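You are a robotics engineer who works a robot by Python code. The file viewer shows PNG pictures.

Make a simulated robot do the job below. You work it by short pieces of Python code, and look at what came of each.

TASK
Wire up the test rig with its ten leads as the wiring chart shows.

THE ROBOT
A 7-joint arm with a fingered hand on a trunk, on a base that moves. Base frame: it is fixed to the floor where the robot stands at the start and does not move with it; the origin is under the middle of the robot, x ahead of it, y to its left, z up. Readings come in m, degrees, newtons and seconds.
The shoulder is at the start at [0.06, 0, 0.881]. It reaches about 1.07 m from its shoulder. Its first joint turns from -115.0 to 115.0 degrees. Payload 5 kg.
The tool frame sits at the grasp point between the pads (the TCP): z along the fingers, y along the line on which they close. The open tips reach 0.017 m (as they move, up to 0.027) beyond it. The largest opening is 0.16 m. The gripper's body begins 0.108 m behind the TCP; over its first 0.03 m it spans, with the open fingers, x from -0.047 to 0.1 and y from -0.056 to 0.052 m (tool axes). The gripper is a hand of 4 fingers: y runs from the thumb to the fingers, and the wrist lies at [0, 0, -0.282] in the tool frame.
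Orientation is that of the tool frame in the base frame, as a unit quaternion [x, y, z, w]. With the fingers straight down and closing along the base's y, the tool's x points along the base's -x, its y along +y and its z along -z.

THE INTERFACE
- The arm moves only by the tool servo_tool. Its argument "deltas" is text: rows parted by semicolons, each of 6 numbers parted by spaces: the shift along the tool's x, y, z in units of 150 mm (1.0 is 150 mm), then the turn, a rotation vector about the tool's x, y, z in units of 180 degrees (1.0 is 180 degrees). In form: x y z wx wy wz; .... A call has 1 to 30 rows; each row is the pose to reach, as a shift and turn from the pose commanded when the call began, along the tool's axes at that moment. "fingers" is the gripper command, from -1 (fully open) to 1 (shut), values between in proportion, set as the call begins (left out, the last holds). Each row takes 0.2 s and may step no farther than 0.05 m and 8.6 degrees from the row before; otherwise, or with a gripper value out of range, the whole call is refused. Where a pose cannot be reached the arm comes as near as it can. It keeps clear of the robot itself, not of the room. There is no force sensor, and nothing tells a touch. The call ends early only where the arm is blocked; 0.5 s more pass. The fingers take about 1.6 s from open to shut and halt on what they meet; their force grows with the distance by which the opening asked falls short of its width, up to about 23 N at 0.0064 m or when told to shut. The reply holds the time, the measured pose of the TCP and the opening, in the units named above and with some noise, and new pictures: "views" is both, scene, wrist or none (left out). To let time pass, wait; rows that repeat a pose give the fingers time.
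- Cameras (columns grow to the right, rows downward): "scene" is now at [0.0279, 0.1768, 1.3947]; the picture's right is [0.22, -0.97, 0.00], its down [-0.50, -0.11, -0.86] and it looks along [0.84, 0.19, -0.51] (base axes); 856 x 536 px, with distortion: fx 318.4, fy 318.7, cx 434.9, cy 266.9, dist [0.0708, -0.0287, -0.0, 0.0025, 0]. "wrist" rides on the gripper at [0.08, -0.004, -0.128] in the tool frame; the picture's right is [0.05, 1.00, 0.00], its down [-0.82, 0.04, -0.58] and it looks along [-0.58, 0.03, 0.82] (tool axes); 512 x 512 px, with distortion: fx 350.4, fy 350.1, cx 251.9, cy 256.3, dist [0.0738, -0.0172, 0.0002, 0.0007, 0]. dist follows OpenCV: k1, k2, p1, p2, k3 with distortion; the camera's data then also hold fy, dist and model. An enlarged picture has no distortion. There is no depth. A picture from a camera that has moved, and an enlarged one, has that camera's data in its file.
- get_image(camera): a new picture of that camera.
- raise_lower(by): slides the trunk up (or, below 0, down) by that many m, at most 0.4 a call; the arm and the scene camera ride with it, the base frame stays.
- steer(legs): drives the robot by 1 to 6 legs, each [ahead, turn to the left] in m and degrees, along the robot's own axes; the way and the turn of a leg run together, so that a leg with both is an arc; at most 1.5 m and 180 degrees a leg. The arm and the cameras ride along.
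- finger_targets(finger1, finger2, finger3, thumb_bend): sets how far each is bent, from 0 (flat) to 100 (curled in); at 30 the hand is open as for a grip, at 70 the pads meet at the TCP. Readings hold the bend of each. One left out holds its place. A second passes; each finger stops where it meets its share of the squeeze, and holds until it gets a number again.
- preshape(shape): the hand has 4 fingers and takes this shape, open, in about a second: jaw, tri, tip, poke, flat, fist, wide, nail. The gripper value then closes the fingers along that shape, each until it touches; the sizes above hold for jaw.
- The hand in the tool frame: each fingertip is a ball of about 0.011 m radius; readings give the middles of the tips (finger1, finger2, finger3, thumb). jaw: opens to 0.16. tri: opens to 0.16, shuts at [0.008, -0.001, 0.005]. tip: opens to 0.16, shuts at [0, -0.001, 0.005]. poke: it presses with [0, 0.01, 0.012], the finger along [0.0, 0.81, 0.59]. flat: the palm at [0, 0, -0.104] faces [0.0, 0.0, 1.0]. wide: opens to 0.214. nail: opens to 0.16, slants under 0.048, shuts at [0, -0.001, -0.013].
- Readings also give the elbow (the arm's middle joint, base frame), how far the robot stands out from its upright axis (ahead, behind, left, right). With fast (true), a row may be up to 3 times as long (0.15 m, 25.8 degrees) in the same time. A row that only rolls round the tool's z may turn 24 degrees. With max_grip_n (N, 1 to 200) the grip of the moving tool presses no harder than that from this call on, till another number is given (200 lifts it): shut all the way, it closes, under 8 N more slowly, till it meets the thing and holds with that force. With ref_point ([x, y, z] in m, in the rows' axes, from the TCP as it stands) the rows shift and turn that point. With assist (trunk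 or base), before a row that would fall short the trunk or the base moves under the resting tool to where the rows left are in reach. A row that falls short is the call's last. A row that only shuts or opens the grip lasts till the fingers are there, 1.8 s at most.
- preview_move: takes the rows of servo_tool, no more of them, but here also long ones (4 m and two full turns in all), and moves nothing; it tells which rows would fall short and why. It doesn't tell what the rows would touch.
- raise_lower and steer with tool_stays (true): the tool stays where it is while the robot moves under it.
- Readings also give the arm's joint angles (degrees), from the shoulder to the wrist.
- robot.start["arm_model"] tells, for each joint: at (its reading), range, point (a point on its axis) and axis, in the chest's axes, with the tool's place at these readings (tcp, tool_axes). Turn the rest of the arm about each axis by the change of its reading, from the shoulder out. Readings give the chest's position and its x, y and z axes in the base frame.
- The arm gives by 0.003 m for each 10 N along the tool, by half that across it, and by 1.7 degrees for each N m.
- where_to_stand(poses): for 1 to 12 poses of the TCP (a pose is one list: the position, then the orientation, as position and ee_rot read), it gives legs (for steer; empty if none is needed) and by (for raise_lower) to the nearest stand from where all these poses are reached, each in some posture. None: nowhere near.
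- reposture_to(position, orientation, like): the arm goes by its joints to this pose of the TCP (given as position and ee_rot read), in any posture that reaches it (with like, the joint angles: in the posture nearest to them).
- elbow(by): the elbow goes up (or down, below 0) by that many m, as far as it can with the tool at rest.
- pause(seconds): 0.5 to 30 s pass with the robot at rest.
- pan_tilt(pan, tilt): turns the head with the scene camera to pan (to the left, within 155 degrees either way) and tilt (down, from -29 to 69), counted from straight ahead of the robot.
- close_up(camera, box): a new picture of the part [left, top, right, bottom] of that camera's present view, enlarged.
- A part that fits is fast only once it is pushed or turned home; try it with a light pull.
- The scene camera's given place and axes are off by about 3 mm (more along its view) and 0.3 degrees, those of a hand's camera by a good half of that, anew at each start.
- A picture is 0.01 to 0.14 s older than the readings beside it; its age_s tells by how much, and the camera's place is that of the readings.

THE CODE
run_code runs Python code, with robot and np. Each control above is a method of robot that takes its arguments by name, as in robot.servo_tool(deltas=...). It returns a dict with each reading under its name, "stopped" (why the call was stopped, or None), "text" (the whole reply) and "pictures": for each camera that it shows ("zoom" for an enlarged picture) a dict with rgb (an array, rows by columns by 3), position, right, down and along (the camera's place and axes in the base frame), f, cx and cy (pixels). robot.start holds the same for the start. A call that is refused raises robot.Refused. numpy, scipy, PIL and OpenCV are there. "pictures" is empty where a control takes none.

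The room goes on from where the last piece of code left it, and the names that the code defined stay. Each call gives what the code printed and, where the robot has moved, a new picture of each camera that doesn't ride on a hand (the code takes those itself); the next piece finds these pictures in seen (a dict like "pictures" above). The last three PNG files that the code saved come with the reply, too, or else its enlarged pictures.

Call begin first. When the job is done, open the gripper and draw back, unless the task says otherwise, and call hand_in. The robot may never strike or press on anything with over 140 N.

Request:
begin()

```text
The code runs in /workdir/runs/start0.
clock: 0.0
position: [0.5356, 0.1093, 1.1721]
ee_rot: [0.0, 1.0, 0.0, 0.0]
gripper_width: 0.1598
shape: jaw
bend: [30.0, 30.0, 30.0, 30.0]
fingertips: [[0.0295, 0.0898, 0.0073], [0.0001, 0.0895, 0.0068], [-0.03, 0.0898, 0.0072], [-0.0001, -0.0913, 0.0038]]
joint angles: [-7.4, 17.5, 9.3, 46.3, -71.6, 157.7, -143.6]
elbow: [0.2093, 0.0234, 1.239]
trunk travel left (down, up): [-0.49, 0.5]
robot x, y, heading: [0.0002, 0.0023, -0.1]
stands out: [0.602, 0.302, 0.345, 0.345]
chest position: [-0.0005, 0.0007, 0.8871]
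chest axes: [[1.0, 0.0, -0.0001], [0.0, 1.0, -0.0001], [0.0001, 0.0001, 1.0]]
head pan, tilt: [12.9, 30.8]
at 0 s; pictures: scene
```

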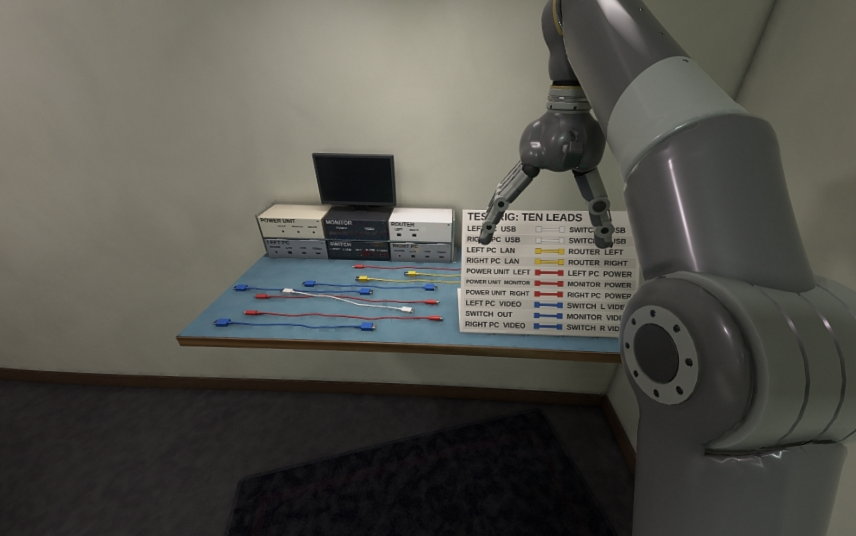

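```python
print(robot.start.keys())
for k,v in robot.start.items():
    if k not in('pictures',): print(k, v)
from PIL import Image
def sv(p,name):
    Image.fromarray(p['rgb']).save(name+'.png')
r=robot.close_up(camera='scene',box=[450,195,650,345]); sv(r['pictures']['zoom'],'a')
print({k:v for k,v in r['pictures']['zoom'].items() if k!='rgb'}, r['pictures']['zoom']['rgb'].shape)
r=robot.close_up(camera='scene',box=[245,185,465,275]); sv(r['pictures']['zoom'],'b')
r=robot.close_up(camera='scene',box=[195,240,475,350]); sv(r['pictures']['zoom'],'c')
```

```text
dict_keys(['stopped', 'text', 'clock', 'position', 'ee_rot', 'gripper_width', 'shape', 'bend', 'fingertips', 'joint angles', 'elbow', 'trunk travel left (down, up)', 'robot x, y, heading', 'stands out', 'chest position', 'chest axes', 'head pan, tilt', 'pictures', 'arm_model'])
stopped None
text clock: 0.0
position: [0.5356, 0.1093, 1.1721]
ee_rot: [0.0, 1.0, 0.0, 0.0]
gripper_width: 0.1598
shape: jaw
bend: [30.0, 30.0, 30.0, 30.0]
fingertips: [[0.0295, 0.0898, 0.0073], [0.0001, 0.0895, 0.0068], [-0.03, 0.0898, 0.0072], [-0.0001, -0.0913, 0.0038]]
joint angles: [-7.4, 17.5, 9.3, 46.3, -71.6, 157.7, -143.6]
elbow: [0.2093, 0.0234, 1.239]
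trunk travel left (down, up): [-0.49, 0.5]
robot x, y, heading: [0.0002, 0.0023, -0.1]
stands out: [0.602, 0.302, 0.345, 0.345]
chest position: [-0.0005, 0.0007, 0.8871]
chest axes: [[1.0, 0.0, -0.0001], [0.0, 1.0, -0.0001], [0.0001, 0.0001, 1.0]]
head pan, tilt: [12.9, 30.8]
clock 0.0
position [0.5356, 0.1093, 1.1721]
ee_rot [0.0, 1.0, 0.0, 0.0]
gripper_width 0.1598
shape jaw
bend [30.0, 30.0, 30.0, 30.0]
fingertips [[0.0295, 0.0898, 0.0073], [0.0001, 0.0895, 0.0068], [-0.03, 0.0898, 0.0072], [-0.0001, -0.0913, 0.0038]]
joint angles [-7.4, 17.5, 9.3, 46.3, -71.6, 157.7, -143.6]
elbow [0.2093, 0.0234, 1.239]
trunk travel left (down, up) [-0.49, 0.5]
robot x, y, heading [0.0002, 0.0023, -0.1]
stands out [0.602, 0.302, 0.345, 0.345]
chest position [-0.0005, 0.0007, 0.8871]
chest axes [[1.0, 0.0, -0.0001], [0.0, 1.0, -0.0001], [0.0001, 0.0001, 1.0]]
head pan, tilt [12.9, 30.8]
arm_model {'at': [-7.36, 17.47, 9.34, 46.34, -71.58, 157.71, -143.56], 'range': [[-112.0, 112.0], [-18.0, 155.0], [-147.0, 147.0], [2.0, 147.0], [-164.0, 164.0], [-164.0, 164.0], [-172.0, 172.0]], 'point': [[0.06, -0.0001, -0.1069], [0.06, -0.0001, -0.0069], [0.0945, 0.0044, 0.1038], [0.2112, 0.0259, 0.3504], [0.3037, 0.0483, 0.4417], [0.5352, 0.1098, 0.5604], [0.5352, 0.1099, 0.4904]], 'axis': [[0.0001, 0.0001, -1.0], [-0.1281, 0.9918, 0.0001], [0.2977, 0.0384, 0.9539], [-0.2799, 0.9588, 0.0488], [0.8658, 0.2302, 0.4443], [0.6972, 0.5143, -0.4994], [0.0005, 0.0009, -1.0]], 'slides': [False, False, False, False, False, False, False], 'tcp': [0.5353, 0.11, 0.2787], 'tool_axes': [[-1.0, 0.0006, -0.0005], [0.0006, 1.0, 0.0009], [0.0005, 0.0009, -1.0]]}
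{'position': array([0.0279, 0.1768, 1.3947]), 'right': array([ 2.234e-01, -9.747e-01,  1.000e-04]), 'down': array([-0.499 , -0.1144, -0.859 ]), 'along': array([ 0.8373,  0.1919, -0.5119]), 'f': 1145.1, 'cx': 25.5, 'cy': 257.1, 'age_s': 0.047} (537, 856, 3)
at 0 s; pictures: a.png, b.png, c.png
```

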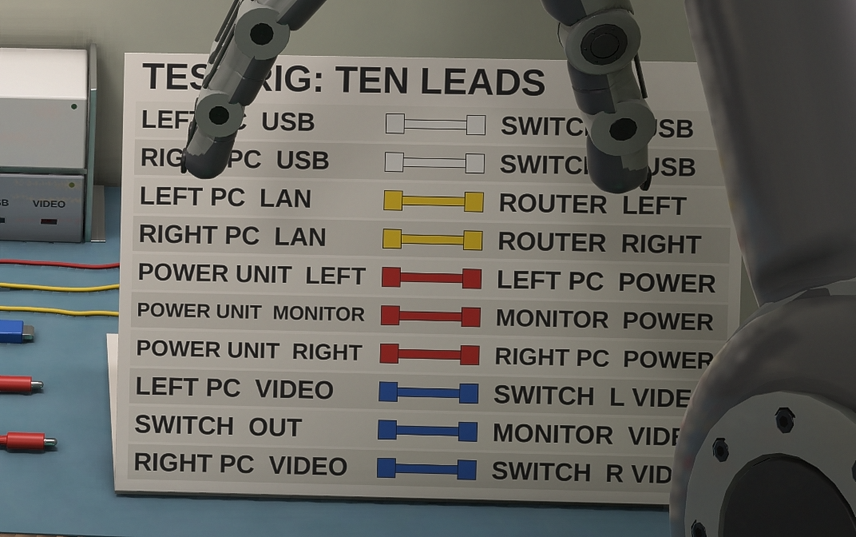

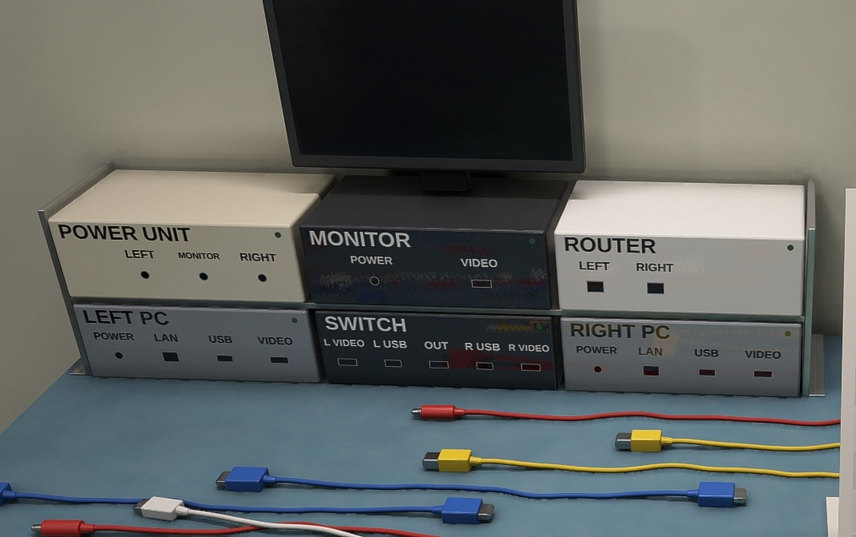

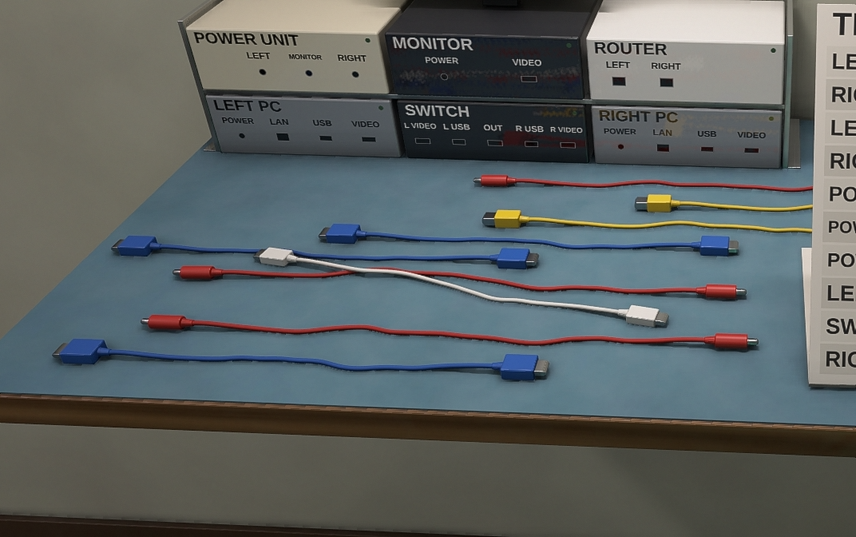

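```python
import cv2, json, pickle
from scipy.spatial.transform import Rotation as Rot
np.set_printoptions(precision=4,suppress=True,linewidth=150)
def meta(p): return {k:v for k,v in p.items() if k!='rgb'}
P0=robot.start['pictures']['scene']
print(meta(P0))
def camR(p): return np.array([p['right'],p['down'],p['along']]).T
def camK(p):
    return np.array([[p['f'],0,p['cx']],[0,p.get('fy',p['f']),p['cy']],[0,0,1.]]), np.array(p.get('dist',[0,0,0,0,0]),float)
def ray(p,uv):
    K,D=camK(p)
    n=cv2.undistortPointsIter(np.array([[uv]],float),K,D,None,None,(cv2.TERM_CRITERIA_COUNT|cv2.TERM_CRITERIA_EPS,50,1e-9))[0,0]
    d=camR(p)@np.array([n[0],n[1],1.]); return np.array(p['position'],float), d/np.linalg.norm(d)
def proj(p,X):
    K,D=camK(p); X=np.atleast_2d(X).astype(float)
    c=(X-np.array(p['position']))@camR(p)
    uv,_=cv2.projectPoints(c,np.zeros(3),np.zeros(3),K,D); return uv[:,0,:].squeeze()
def onz(p,uv,z):
    o,d=ray(p,uv); return o+d*(z-o[2])/d[2]
def onplane(p,uv,p0,n):
    o,d=ray(p,uv); return o+d*((np.array(p0)-o)@n)/(d@n)
def tri(obs):
    A=np.zeros((3,3));b=np.zeros(3)
    rs=[ray(p,uv) for p,uv in obs]
    for o,d in rs:
        M=np.eye(3)-np.outer(d,d);A+=M;b+=M@o
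    X=np.linalg.solve(A,b)
    return X,[float(np.linalg.norm(np.cross(X-o,d))) for o,d in rs]
Zb=r['pictures']['zoom']
Zc0=Zb
Zb0=robot.close_up(camera='scene',box=[245,185,465,275])['pictures']['zoom']
w=robot.get_image(camera='wrist'); print(w['text']); print(meta(w['pictures']['wrist'])); sv(w['pictures']['wrist'],'a')
r=robot.raise_lower(by=0.3); print(r['text'])
r=robot.pan_tilt(pan=10,tilt=40); print(r['text'])
```

```text
{'position': array([0.0279, 0.1768, 1.3947]), 'right': array([ 0.2234, -0.9747,  0.0001]), 'down': array([-0.499 , -0.1144, -0.859 ]), 'along': array([ 0.8373,  0.1919, -0.5119]), 'f': 318.4, 'cx': 434.9, 'cy': 266.9, 'fy': 318.7, 'dist': array([ 0.0708, -0.0287, -0.    ,  0.0025,  0.    ]), 'model': 'radial', 'age_s': 0.047}
taken
{'position': array([0.4555, 0.1052, 1.3028]), 'right': array([-0.0513,  0.9987, -0.0015]), 'down': array([0.816 , 0.0429, 0.5765]), 'along': array([ 0.5758,  0.0284, -0.8171]), 'f': 350.4, 'cx': 251.9, 'cy': 256.3, 'fy': 350.1, 'dist': array([ 0.0738, -0.0172,  0.0002,  0.0007,  0.    ]), 'model': 'radial', 'age_s': 0.017}
clock: 3.9
position: [0.5351, 0.1103, 1.4764]
ee_rot: [0.0, 1.0, 0.001, 0.0]
gripper_width: 0.1598
shape: jaw
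bend: [30.0, 30.0, 30.0, 30.0]
fingertips: [[0.0303, 0.0902, 0.0057], [-0.0002, 0.0894, 0.0063], [-0.0298, 0.0893, 0.0062], [-0.0001, -0.0913, 0.0038]]
joint angles: [-7.5, 18.0, 9.2, 44.9, -74.7, 161.1, -146.7]
elbow: [0.2142, 0.0262, 1.5331]
trunk travel left (down, up): [-0.79, 0.2]
robot x, y, heading: [0.0002, 0.0023, -0.1]
stands out: [0.602, 0.302, 0.345, 0.345]
chest position: [0.0005, -0.0002, 1.1858]
chest axes: [[1.0, 0.0, -0.0003], [0.0, 1.0, -0.0002], [0.0003, 0.0002, 1.0]]
head pan, tilt: [12.9, 30.8]
clock: 5.0
position: [0.5347, 0.111, 1.4771]
ee_rot: [0.0, 1.0, 0.0, 0.0]
gripper_width: 0.1598
shape: jaw
bend: [30.0, 30.0, 30.0, 30.0]
fingertips: [[0.0303, 0.0902, 0.0057], [-0.0002, 0.0894, 0.0063], [-0.0298, 0.0893, 0.0062], [-0.0001, -0.0913, 0.0038]]
joint angles: [-7.6, 17.9, 9.2, 44.9, -74.8, 161.2, -146.7]
elbow: [0.2142, 0.0262, 1.5331]
trunk travel left (down, up): [-0.79, 0.2]
robot x, y, heading: [0.0002, 0.0023, -0.1]
stands out: [0.601, 0.302, 0.345, 0.345]
chest position: [0.0002, -0.0003, 1.1858]
chest axes: [[1.0, 0.0, -0.0001], [0.0, 1.0, -0.0001], [0.0001, 0.0001, 1.0]]
head pan, tilt: [10.0, 40.0]
at 5 s; pictures: scene, a.png
```

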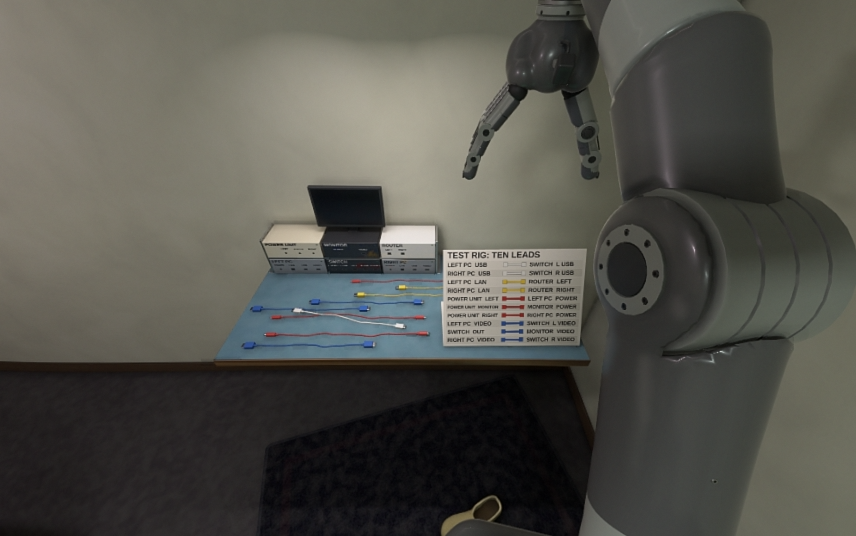

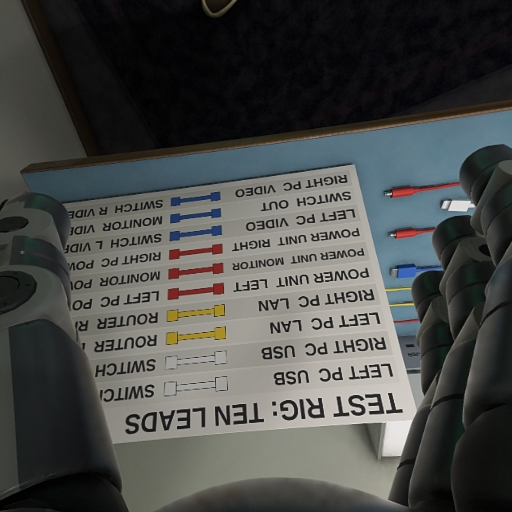

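```python
P1=seen['scene']; print(meta(P1))
Z1a=robot.close_up(camera='scene',box=[435,235,605,365])['pictures']['zoom']; sv(Z1a,'a')
Z1b=robot.close_up(camera='scene',box=[210,215,460,370])['pictures']['zoom']; sv(Z1b,'b')
r=robot.pan_tilt(pan=0,tilt=69); P2=r['pictures']['scene']
```

```text
{'position': array([0.0238, 0.1715, 1.6793]), 'right': array([ 0.1733, -0.9849,  0.0001]), 'down': array([-0.6329, -0.1114, -0.7661]), 'along': array([ 0.7546,  0.1327, -0.6427]), 'f': 318.4, 'cx': 434.9, 'cy': 266.9, 'fy': 318.7, 'dist': array([ 0.0708, -0.0287, -0.    ,  0.0025,  0.    ]), 'model': 'radial', 'age_s': 0.015}
at 6 s; pictures: scene, a.png, b.png
```

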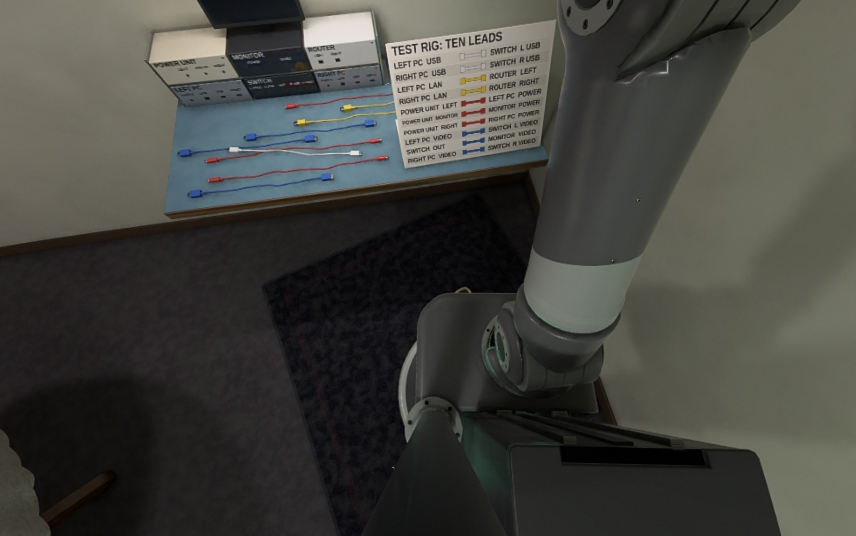

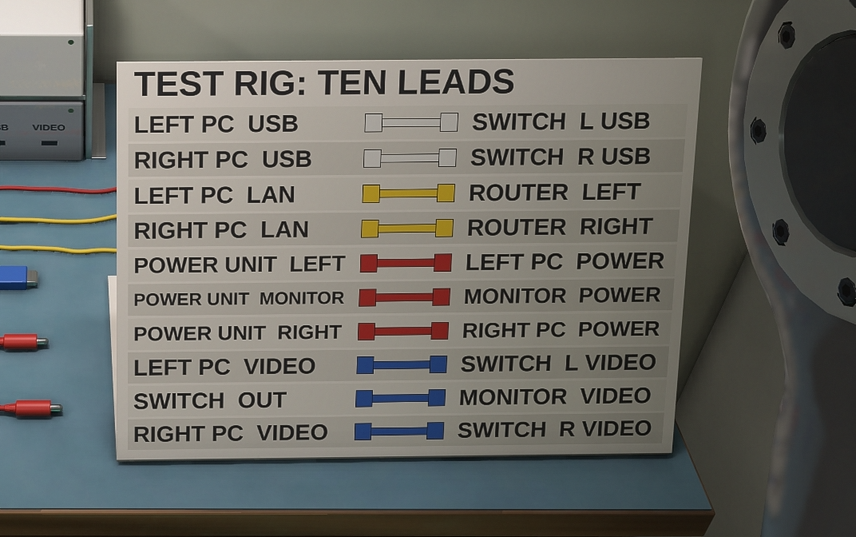

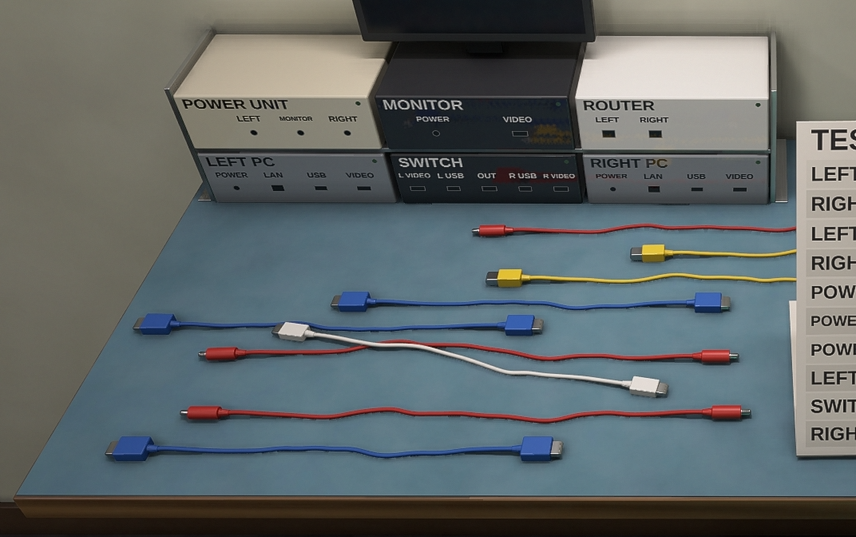

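```python
pts={'PU_L':((145,275),(254,133)),'PU_M':((203,276),(300,133)),'PU_R':((262,278),(347,133)),
'M_P':((375,281),(436,133)),'M_V':((481,284),(520,134)),'R_L':((595,287),(609,134)),'R_R':((655,288),(655,134)),
'L_P':((119,355),(236,187)),'L_L':((170,357),(278,188)),'L_U':((224,359),(321,188)),'L_V':((279,360),(364,188)),
'S_LV':((347,362),(417,188)),'S_LU':((393,364),(453,188)),'S_O':((438,365),(489,189)),'S_RU':((484,366),(525,189)),'S_RV':((530,368),(561,189)),
'RP_P':((598,369),(613,189)),'RP_L':((651,371),(654,189)),'RP_U':((707,373),(697,190)),'RP_V':((763,374),(740,190))}
for k,(a,b) in pts.items():
    print(k,*tri([(Zb0,a),(Z1b,b)]))
print('table corner',tri([(P0,(177,337)),(P1,(215,360))]))
print('blue',tri([(Zc0,(82,348)),(Z1b,(131,445))]))
print('blue',tri([(Zc0,(519,364)),(Z1b,(537,445))]))
print('chart TL',tri([(P0,(462,210)),(P1,(443,250))]))
print('chart BL',tri([(P0,(460,332)),(P1,(443,346))]))
print('mon TL',tri([(P0,(312,153)),(P1,(307,186))]))
print('mon TR',tri([(P0,(394,155)),(P1,(382,186))]))
print('shoe',onz(P1,(485,500),0.05),onz(P1,(445,530),0.05),onz(P2,(463,290),0.05))
print('wall',onz(P1,(0,372),0.0),onz(P1,(200,372),0.0),onz(P2,(528,180),0),onz(P2,(610,440),0))
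```

```text
PU_L [0.8563 0.8756 0.9549] [8.19808551726329e-05, 8.198085517278355e-05]
PU_M [0.8645 0.8266 0.9553] [0.0002754311905479752, 0.00027543119054797293]
PU_R [0.875  0.7785 0.9537] [0.00020317852169245167, 0.00020317852169254074]
M_P [0.8932 0.6854 0.9524] [0.0003850112324289345, 0.0003850112324286844]
M_V [0.906  0.5959 0.9532] [6.175654731185485e-05, 6.175654731183477e-05]
R_L [0.9239 0.5026 0.9521] [5.568582629531596e-05, 5.568582629546028e-05]
R_R [0.9316 0.4536 0.9528] [0.0001912881939296786, 0.0001912881939296722]
L_P [0.8533 0.9212 0.875 ] [0.0002615371500186766, 0.00026153715001851546]
L_L [0.858  0.8732 0.8765] [0.00023962062693375446, 0.00023962062693373877]
L_U [0.8681 0.8275 0.8747] [0.0003268118607901227, 0.0003268118607902251]
L_V [0.8761 0.7794 0.8752] [1.7306380218685192e-06, 1.7306380219830628e-06]
S_LV [0.8879 0.7217 0.874 ] [0.000317169064889277, 0.000317169064889153]
S_LU [0.8975 0.6835 0.8716] [0.00035249524346523455, 0.0003524952434651795]
S_O [0.8991 0.6414 0.8749] [7.991318585541545e-05, 7.991318585528062e-05]
S_RU [0.9055 0.6016 0.8753] [3.86195333098338e-05, 3.861953330968503e-05]
S_RV [0.915  0.5633 0.873 ] [0.00010486753787564825, 0.0001048675378757695]
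RP_P [0.9233 0.5048 0.8748] [0.00030434912364358304, 0.00030434912364385404]
RP_L [0.9333 0.4604 0.8729] [0.00024534312111000795, 0.00024534312110984397]
RP_U [0.9388 0.4123 0.874 ] [0.0003025066364311177, 0.00030250663643108613]
RP_V [0.9458 0.3648 0.8751] [0.000228944248203885, 0.00022894424820390103]
table corner (array([0.4639, 0.9096, 0.8495]), [0.0011339938695496612, 0.0011339938695495773])
blue (array([0.5259, 0.8396, 0.8573]), [6.70154281224621e-05, 6.701542812241178e-05])
blue (array([0.5905, 0.482 , 0.8549]), [0.00011705963947821404, 0.00011705963947837092])
chart TL (array([0.769 , 0.2784, 1.1132]), [9.539108744606103e-05, 9.539108744617161e-05])
chart BL (array([0.6228, 0.2505, 0.8523]), [0.0008943495005315502, 0.000894349500531573])
mon TL (array([0.9455, 0.7738, 1.1875]), [0.0001857724443770007, 0.00018577244437705478])
mon TR (array([0.9998, 0.5287, 1.1842]), [0.0003990611558289583, 0.0003990611558290442])
shoe [0.4789 0.0403 0.05  ] [0.3539 0.191  0.05  ] [0.4842 0.0096 0.05  ]
wall [0.6261 2.8422 0.    ] [0.8317 1.6924 0.    ] [ 1.2009 -0.4128  0.    ] [-0.1934 -0.6205  0.    ]
at 6 s; pictures: none, as the robot has not moved
```

```python
r=robot.pan_tilt(pan=70,tilt=55); P3=r['pictures']['scene']; sv(P3,'a')
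r=robot.pan_tilt(pan=150,tilt=55); P4=r['pictures']['scene']; sv(P4,'b')
w=robot.get_image(camera='wrist')['pictures']['wrist']; sv(w,'c')
r=robot.pan_tilt(pan=-90,tilt=55); P5=r['pictures']['scene']
```

```text
at 14 s; pictures: scene, a.png, b.png, c.png
```

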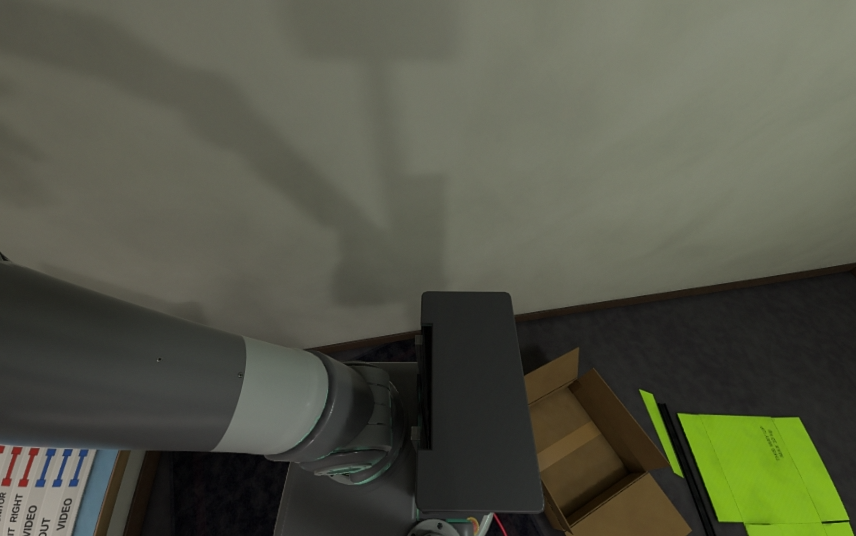

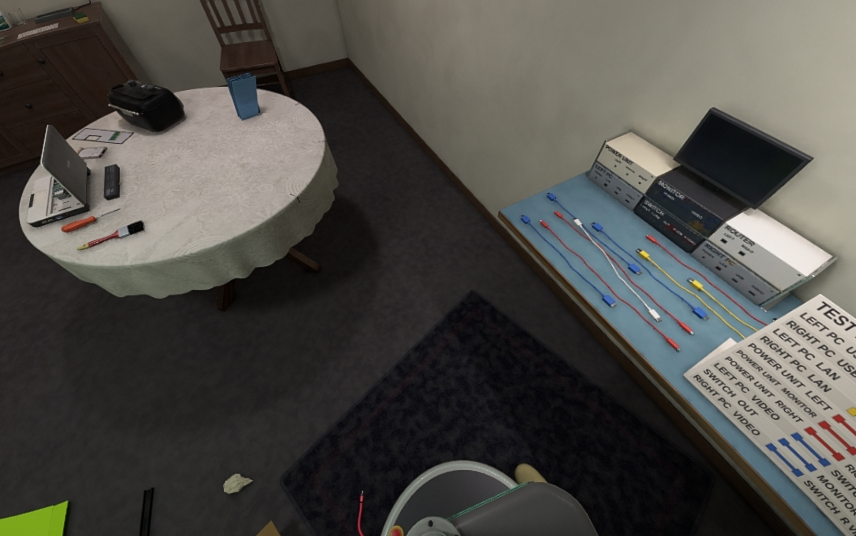

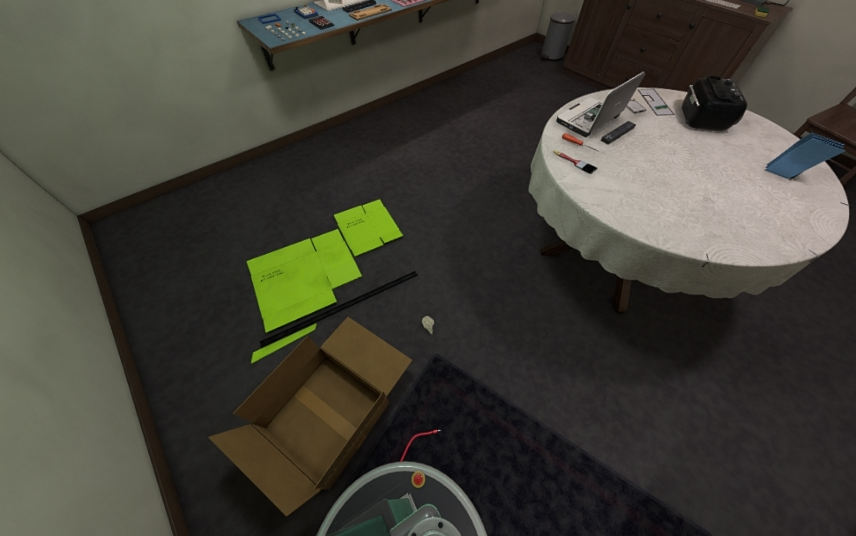

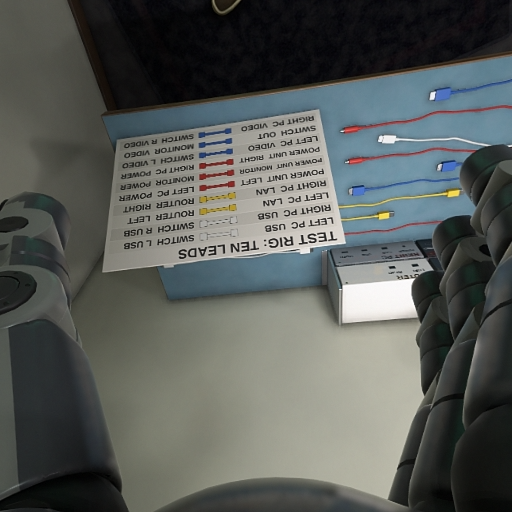

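```python
print('cord',onz(P4,(440,431),0.005),onz(P4,(412,438),0.005),onz(P4,(402,460),0.005),onz(P3,(362,492),0.005))
print('box',onz(P4,(412,362),0.2),onz(P4,(285,515),0.2),onz(P4,(385,400),0.2))
print('paper',onz(P4,(428,324),0.02))
print('slipper',onz(P3,(523,465),0.04),onz(P3,(545,482),0.04), onz(w,(225,14),0.04))
print('base edge',[ (onz(P3,uv,0.25)) for uv in [(462,461),(385,530),(515,485)]])
print('round table',[onz(P3,uv,0.75) for uv in [(325,150),(300,205),(200,255),(100,265)]])
print('leg',onz(P3,(318,268),0.0),onz(P3,(222,310),0.0))
print('rug',onz(P3,(474,290),0.0),onz(P3,(280,483),0.0))
r=robot.pan_tilt(pan=45,tilt=69); P6=r['pictures']['scene']
z=robot.close_up(camera='scene',box=[330,250,650,470])
```

```text
cord [-0.3169  0.3312  0.005 ] [-0.3567  0.2066  0.005 ] [-0.3047  0.13    0.005 ] [-0.3168  0.3437  0.005 ]
box [-0.5984  0.346   0.2   ] [-0.3476 -0.2924  0.2   ] [-0.5126  0.1705  0.2   ]
paper [-0.8004  0.5405  0.02  ]
slipper [0.352  0.1993 0.04  ] [0.4077 0.1184 0.04  ] [0.494  0.0147 0.04  ]
base edge [array([0.0945, 0.2886, 0.25  ]), array([-0.2242,  0.1994,  0.25  ]), array([0.2448, 0.1597, 0.25  ])]
round table [array([-0.0689,  1.6136,  0.75  ]), array([-0.2196,  1.2895,  0.75  ]), array([-0.571 ,  1.1515,  0.75  ]), array([-0.8786,  1.2179,  0.75  ])]
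leg [-0.3331  1.5615  0.    ] [-0.8806  1.4513  0.    ]
rug [0.5263 1.0763 0.    ] [-0.6347  0.4958  0.    ]
at 16 s; pictures: scene, 020_zoom.png
```

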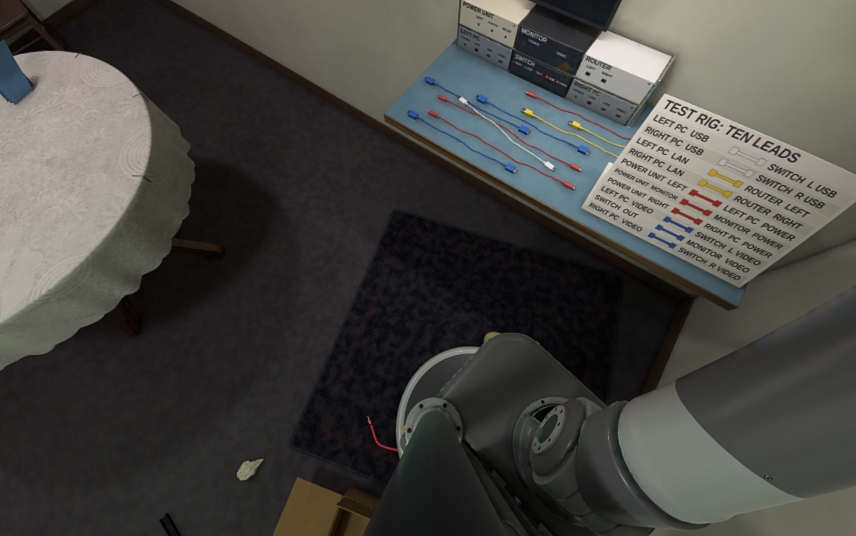

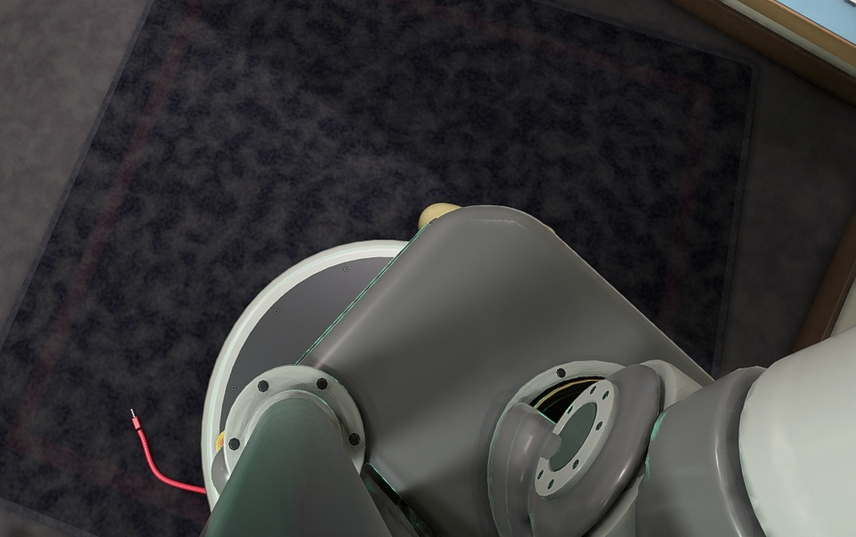

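```python
class S: pass
st=S(); st.r=robot.pause(seconds=0.5); st.log=[]
def upd(r):
    if 'position' in r: st.r=r
    if r.get('stopped'): print('STOPPED:',r['stopped'])
    return r
def pose(r=None):
    r=r or st.r
    return np.array(r['position'],float), Rot.from_quat(r['ee_rot']).as_matrix()
def sync():
    st.cp,st.cR=pose()
sync()
def rows_to(p,R,p0,R0,step=0.03,astep=6.):
    dp=R0.T@(p-p0); rv=Rot.from_matrix(R0.T@R).as_rotvec()
    n=int(max(1,np.ceil(np.linalg.norm(dp)/step),np.ceil(np.degrees(np.linalg.norm(rv))/astep)))
    return [(p0+(p-p0)*k/n, R0@Rot.from_rotvec(rv*k/n).as_matrix()) for k in range(1,n+1)]
def fmt(ps,p0,R0):
    return '; '.join(' '.join('%.6f'%v for v in list(R0.T@(p-p0)/0.15)+list(Rot.from_matrix(R0.T@R).as_rotvec()/np.pi)) for p,R in ps)
def run_rows(ps,**kw):
    r=None
    for i in range(0,len(ps),30):
        ch=ps[i:i+30]
        r=upd(robot.servo_tool(deltas=fmt(ch,st.cp,st.cR),**kw))
        if r.get('stopped'):
            print(r['text']); sync(); return r
        st.cp,st.cR=ch[-1][0].copy(),ch[-1][1].copy()
    return r
def move(p=None,R=None,step=0.03,astep=6.,**kw):
    p=st.cp if p is None else np.array(p,float); R=st.cR if R is None else R
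    return run_rows(rows_to(p,R,st.cp,st.cR,step,astep),**kw)
def preview(p,R):
    return robot.preview_move(deltas=fmt([(np.array(p,float),R)],st.cp,st.cR))['text']
def err():
    p,R=pose(); return (p-st.cp)*1000, np.degrees(Rot.from_matrix(R@st.cR.T).as_rotvec())
def Rz(a): return Rot.from_euler('z',a,degrees=True).as_matrix()
def Ry(a): return Rot.from_euler('y',a,degrees=True).as_matrix()
def Rx(a): return Rot.from_euler('x',a,degrees=True).as_matrix()
RD=np.diag([-1.,1,-1])
def toolR(yaw,tilt):
    # yaw: heading of the tool's -x (plug tip direction); tilt>0: fingers point forward
    return Rz(yaw)@Ry(-tilt)@RD
def wrist(): return robot.get_image(camera='wrist')['pictures']['wrist']
def zoom(cam,box): return robot.close_up(camera=cam,box=[int(round(b)) for b in box])['pictures']['zoom']
print(preview([0.5,0.11,1.477],toolR(0,-30)))
r=move([0.5,0.11,1.477],toolR(0,-30)); print(r['text'],err())
w=wrist(); sv(w,'a')
```

```text
would fall short: row 1 (row 1: joint 6 at its end (1 is at the shoulder); short by 0.033 m and 28.0 degrees; the last pose is in reach with the trunk moved by 0.2 m; with assist the robot looks for a place from which the rows are in reach)
fingertips at the last pose, as now bent (base frame): [[0.471, 0.199, 1.479], [0.497, 0.199, 1.464], [0.523, 0.199, 1.449], [0.497, 0.017, 1.466]]
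clock: 17.7
position: [0.531, 0.1112, 1.4777]
ee_rot: [0.001, 1.0, -0.001, -0.006]
gripper_width: 0.1598
shape: jaw
bend: [30.0, 30.0, 30.0, 30.0]
fingertips: [[0.0303, 0.0902, 0.0057], [-0.0002, 0.0894, 0.0063], [-0.0298, 0.0893, 0.0062], [-0.0001, -0.0913, 0.0038]]
joint angles: [-11.3, 18.0, 2.9, 44.9, -73.9, 162.8, -149.4]
elbow: [0.2111, 0.0333, 1.5367]
out of reach, approached as far as the arm can: row 1 (row 1: joint 6 at its end (1 is at the shoulder); short by 0.006 m and 5.0 degrees)
joints allow a turn about the tool's z of: [320.0, -20.0]
trunk travel left (down, up): [-0.79, 0.2]
robot x, y, heading: [0.0002, 0.0023, -0.1]
stands out: [0.602, 0.302, 0.345, 0.345]
chest position: [0.0004, 0.0002, 1.1885]
chest axes: [[1.0, 0.0, -0.0001], [0.0, 1.0, -0.0002], [0.0001, 0.0002, 1.0]]
head pan, tilt: [44.9, 68.7] (array([31. ,  1.2,  0.7]), array([ -0.1419, -29.3124,  -0.0819]))
at 18 s; pictures: scene, a.png
```

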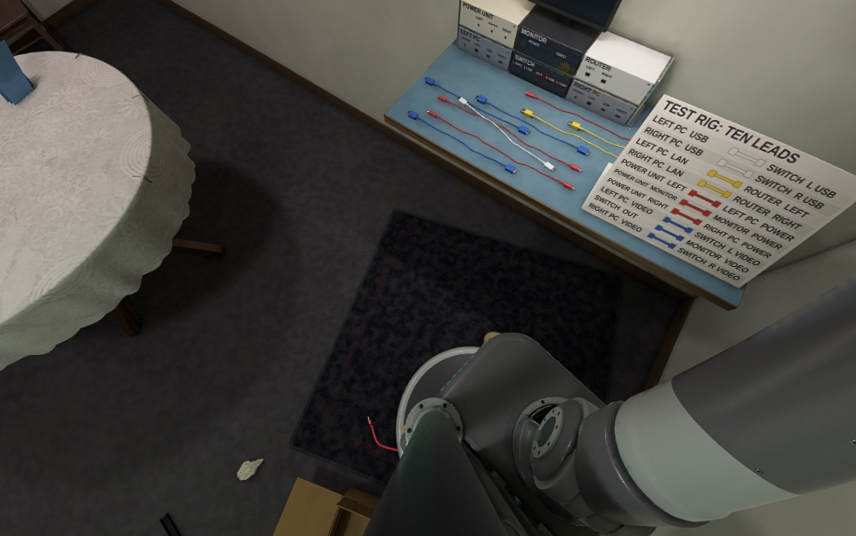

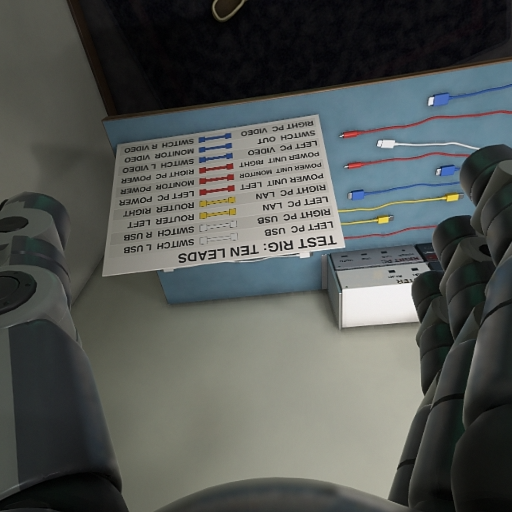

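```python
def run_rows(ps,**kw):
    r=None
    for i in range(0,len(ps),30):
        ch=ps[i:i+30]
        r=upd(robot.servo_tool(deltas=fmt(ch,st.cp,st.cR),**kw))
        if r.get('stopped') or 'out of reach' in r['text']:
            print([l for l in r['text'].split('\n') if 'reach' in l or 'stop' in l or 'block' in l]); sync(); st.bad=True; return r
        st.cp,st.cR=ch[-1][0].copy(),ch[-1][1].copy()
    st.bad=False
    return r
sync()
r=upd(robot.steer(legs=[[0,88]])); print(r['text']); sync()
r=robot.pan_tilt(pan=-40,tilt=69); sv(r['pictures']['scene'],'a')
r=robot.pan_tilt(pan=40,tilt=69)
```

```text
clock: 21.8
position: [-0.0992, 0.5347, 1.4753]
ee_rot: [-0.7, 0.714, -0.004, -0.004]
gripper_width: 0.1598
shape: jaw
bend: [30.0, 30.0, 30.0, 30.0]
fingertips: [[0.0303, 0.0902, 0.0057], [-0.0002, 0.0894, 0.0063], [-0.0298, 0.0893, 0.0062], [-0.0001, -0.0913, 0.0038]]
joint angles: [-11.3, 17.8, 3.0, 45.3, -73.3, 162.0, -148.6]
elbow: [-0.0293, 0.213, 1.5399]
trunk travel left (down, up): [-0.79, 0.2]
robot x, y, heading: [-0.0009, 0.0004, 88.7]
stands out: [0.602, 0.302, 0.345, 0.345]
chest position: [0.0002, 0.0001, 1.1885]
chest axes: [[0.021, 0.9998, 0.0], [-0.9998, 0.021, -0.0002], [-0.0002, 0.0, 1.0]]
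head pan, tilt: [44.9, 68.7]
at 26 s; pictures: scene, a.png
```

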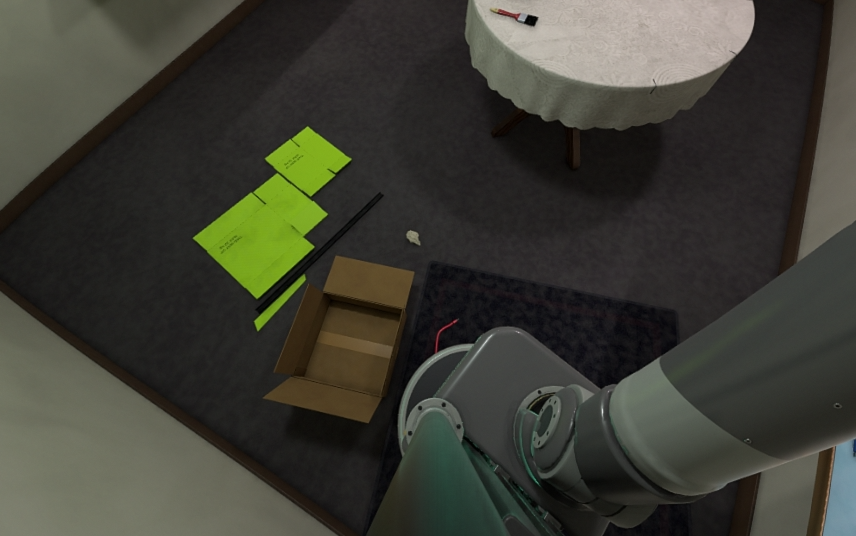

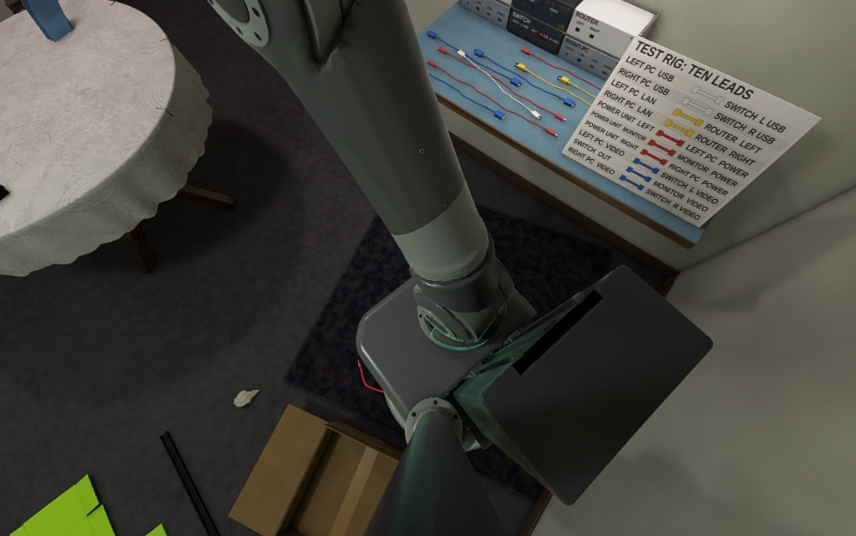

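```python
r=upd(robot.steer(legs=[[0.28,0]])); print(r['text']); sv(r['pictures']['scene'],'a')
if not r['stopped']:
    r=upd(robot.steer(legs=[[0.27,0]])); print(r['text']); sv(r['pictures']['scene'],'b')
sync()
```

```text
STOPPED: stopped in leg 1: the robot was blocked (the scanner: something stands in the base's way); the commanded pose is now the measured one
clock: 29.8
position: [-0.0985, 0.5971, 1.4833]
ee_rot: [-0.7, 0.714, -0.001, -0.002]
gripper_width: 0.1598
shape: jaw
bend: [30.0, 30.0, 30.0, 30.0]
fingertips: [[0.0303, 0.0902, 0.0057], [-0.0002, 0.0894, 0.0063], [-0.0298, 0.0893, 0.0062], [-0.0001, -0.0913, 0.0038]]
joint angles: [-11.7, 17.4, 2.5, 44.4, -75.9, 165.0, -151.4]
elbow: [-0.0247, 0.2774, 1.5397]
trunk travel left (down, up): [-0.79, 0.2]
robot x, y, heading: [-0.002, 0.0661, 88.9]
stands out: [0.595, 0.302, 0.345, 0.345]
chest position: [0.0009, 0.0669, 1.1882]
chest axes: [[0.0211, 0.9998, -0.0001], [-0.9998, 0.0211, -0.0001], [-0.0001, 0.0001, 1.0]]
head pan, tilt: [40.0, 68.7]
stopped in leg 1: the robot was blocked (the scanner: something stands in the base's way); the commanded pose is now the measured one
at 30 s; pictures: scene, a.png
```

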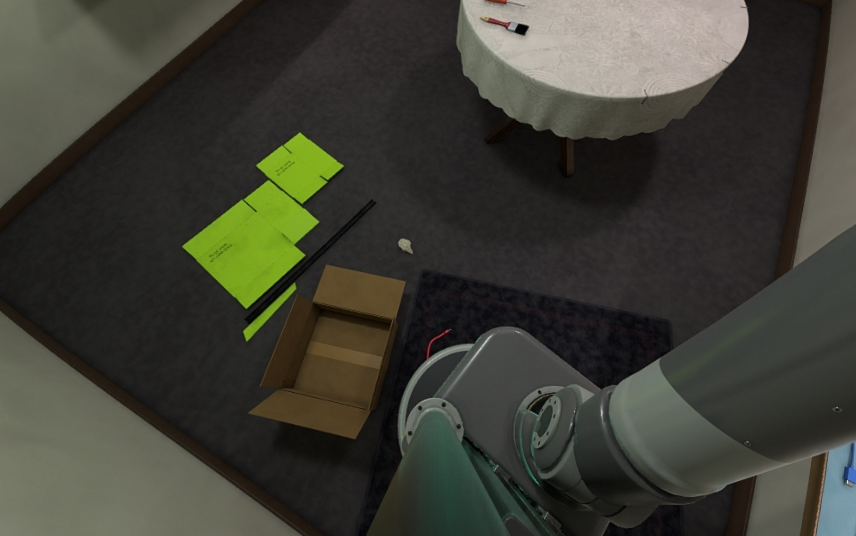

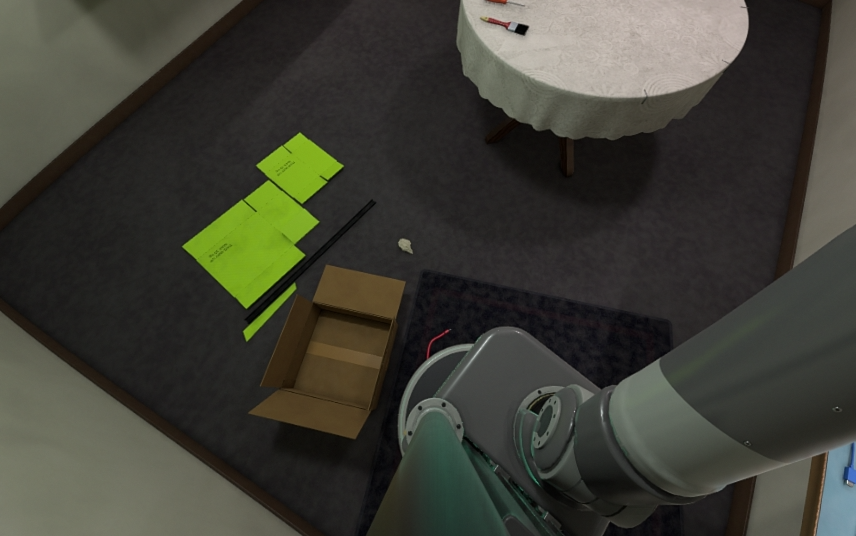

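```python
AM=robot.start['arm_model']
A_at=np.array(AM['at']);A_pt=np.array(AM['point']);A_ax=np.array(AM['axis']);A_ax/=np.linalg.norm(A_ax,axis=1)[:,None]
A_rng=np.array(AM['range']);A_tcp=np.array(AM['tcp']);A_R=Rot.from_matrix(np.array(AM['tool_axes']).T).as_matrix()
def rotm(a,t):
    K=np.array([[0,-a[2],a[1]],[a[2],0,-a[0]],[-a[1],a[0],0]]);return np.eye(3)+np.sin(t)*K+(1-np.cos(t))*K@K
def fk(q,full=False):
    R=np.eye(3);t=np.zeros(3);P=[];Ax=[]
    for i in range(7):
        P.append(R@A_pt[i]+t);Ax.append(R@A_ax[i])
        Ri=rotm(A_ax[i],np.radians(q[i]-A_at[i])); t=t+R@(A_pt[i]-Ri@A_pt[i]); R=R@Ri
    if full: return R@A_tcp+t,R@A_R,np.array(P),np.array(Ax)
    return R@A_tcp+t,R@A_R
def chest(r=None):
    r=r or st.r
    return np.array(r['chest position']),Rot.from_matrix(np.array(r['chest axes']).T).as_matrix()
def ik(p,R,q0,ch=None,it=100):
    c,C=ch or chest(); p=C.T@(np.array(p)-c); R=C.T@R; q=np.array(q0,float)
    for k in range(it):
        pp,RR,P,Ax=fk(q,True)
        e=np.r_[p-pp,0.3*Rot.from_matrix(R@RR.T).as_rotvec()]
        if np.linalg.norm(e)<1e-4: break
        J=np.vstack([np.cross(Ax,pp-P).T,0.3*Ax.T])
        dq=J.T@np.linalg.solve(J@J.T+1e-4*np.eye(6),e)
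        m=np.abs(dq).max()
        if m>0.3: dq*=0.3/m
        q=np.clip(q+np.degrees(dq),A_rng[:,0],A_rng[:,1])
    return q,np.linalg.norm(e)
c,C=chest(); p,R=fk(st.r['joint angles']); print(C@p+c,pose()[0])
for tgt,Rt in [([0.30,0.40,1.25],toolR(45,-25)),([0.35,0.35,1.25],toolR(45,-10)),([0.35,0.4,1.25],toolR(90,-10))]:
    print(preview(tgt,Rt)); print(ik(tgt,Rt,st.r['joint angles']))
```

```text
[-0.0983  0.5968  1.4776] [-0.0985  0.5971  1.4833]
every row is in reach
fingertips at the last pose, as now bent (base frame): [[0.216, 0.441, 1.251], [0.235, 0.46, 1.238], [0.254, 0.48, 1.225], [0.364, 0.332, 1.24]]
(array([  24.8356,   14.9173,  -25.5941,   88.1622,  -43.3883,  129.6608, -144.0283]), np.float64(1.522989246982279e-06))
every row is in reach
fingertips at the last pose, as now bent (base frame): [[0.265, 0.391, 1.243], [0.286, 0.411, 1.238], [0.307, 0.432, 1.233], [0.415, 0.283, 1.24]]
(array([  23.9494,    4.9414,  -32.9751,   96.8806,  -33.9781,  107.6646, -137.6856]), np.float64(1.241518484306658e-05))
every row is in reach
fingertips at the last pose, as now bent (base frame): [[0.26, 0.368, 1.243], [0.261, 0.398, 1.238], [0.261, 0.427, 1.233], [0.443, 0.398, 1.24]]
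(array([  22.3817,    6.7025,  -25.8994,   94.6298,  -37.1816,  103.7315, -171.397 ]), np.float64(2.1263866371022142e-06))
at 30 s; pictures: scene
```

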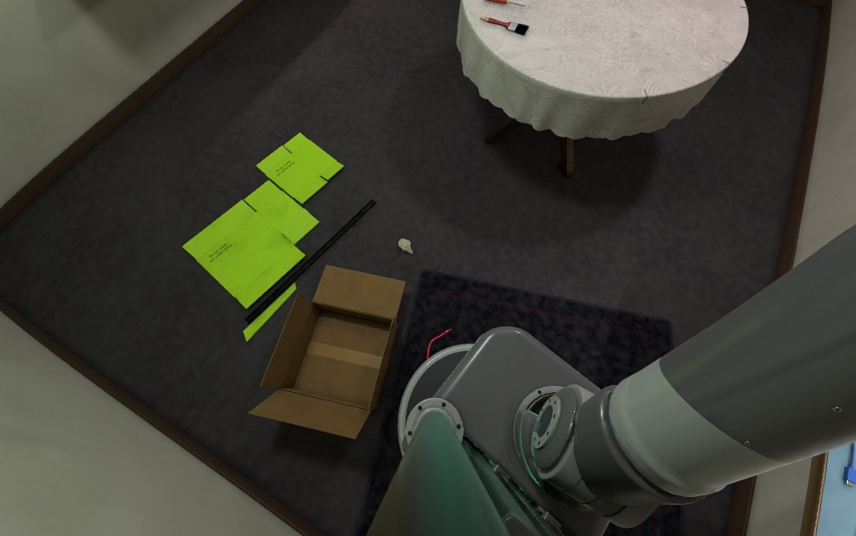

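```python
r=move([0.0,0.58,1.3]); 
r=move([0.33,0.36,1.2],toolR(45,-30)); print(r['text'],err())
w=wrist(); sv(w,'a')
```

```text
clock: 35.6
position: [0.331, 0.358, 1.1936]
ee_rot: [-0.368, 0.893, -0.1, -0.241]
gripper_width: 0.1598
shape: jaw
bend: [30.0, 30.0, 30.0, 30.0]
fingertips: [[0.0303, 0.0902, 0.0057], [-0.0002, 0.0894, 0.0063], [-0.0298, 0.0893, 0.0062], [-0.0001, -0.0913, 0.0038]]
joint angles: [30.9, 20.2, -25.5, 92.5, -40.5, 122.4, -145.9]
elbow: [0.1086, 0.2587, 1.5317]
joints allow a turn about the tool's z of: [360.0, -30.0]
trunk travel left (down, up): [-0.79, 0.2]
robot x, y, heading: [-0.002, 0.0661, 88.9]
stands out: [0.464, 0.302, 0.345, 0.481]
chest position: [0.0006, 0.0667, 1.1882]
chest axes: [[0.0211, 0.9998, 0.0001], [-0.9998, 0.0211, -0.0004], [-0.0004, -0.0001, 1.0]]
head pan, tilt: [40.0, 68.7] (array([ 1. , -2. , -6.4]), array([-0.2154,  0.1169, -0.1887]))
at 36 s; pictures: scene, a.png
```

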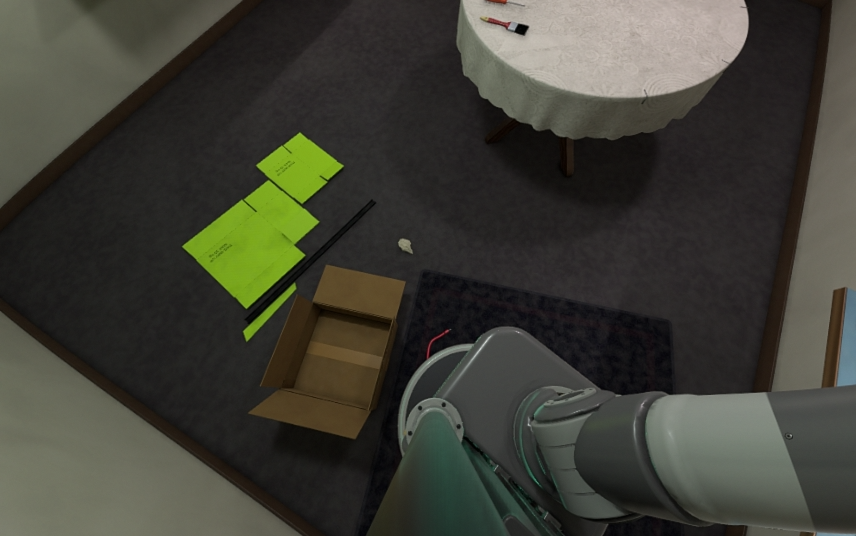

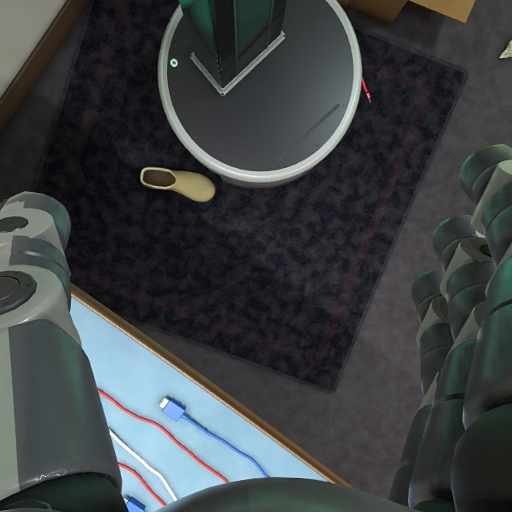

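```python
for uv in [(215,190),(212,181),(200,174),(180,171),(145,168),(140,178),(205,201)]: 
    p=onz(w,uv,0.03); print(p, np.hypot(p[0]+0.002,p[1]-0.066))
print([onz(w,uv,0.25) for uv in [(250,181),(160,70),(361,75)]])
print([onz(w,uv,0.12) for uv in [(250,187),(222,179)]])
print('cord',onz(w,(370,101),0.0))
s=seen['scene']
print('box',[onz(s,uv,0.15) for uv in [(405,281),(398,320),(372,408),(358,438)]])
z=zoom('wrist',[120,130,300,240])
```

```text
[0.319  0.1891 0.03  ] 0.3438005838534143
[0.3049 0.158  0.03  ] 0.32036128262711644
[0.32   0.1104 0.03  ] 0.32508350360462573
[0.3665 0.0541 0.03  ] 0.3686486421591736
[ 0.4524 -0.0372  0.03  ] 0.4659810779100205
[ 0.4906 -0.0239  0.03  ] 0.5007268059922113
[0.3736 0.1935 0.03  ] 0.3966785541782868
[array([0.2231, 0.2687, 0.25  ]), array([ 0.2038, -0.1401,  0.25  ]), array([-0.2253,  0.2658,  0.25  ])]
[array([0.2241, 0.2737, 0.12  ]), array([0.2767, 0.1893, 0.12  ])]
cord [-0.3189  0.3369  0.    ]
box [array([-0.6254,  0.3578,  0.15  ]), array([-0.5244,  0.1901,  0.15  ]), array([-0.3632, -0.1599,  0.15  ]), array([-0.3323, -0.2759,  0.15  ])]
at 36 s; pictures: 041_zoom.png
```

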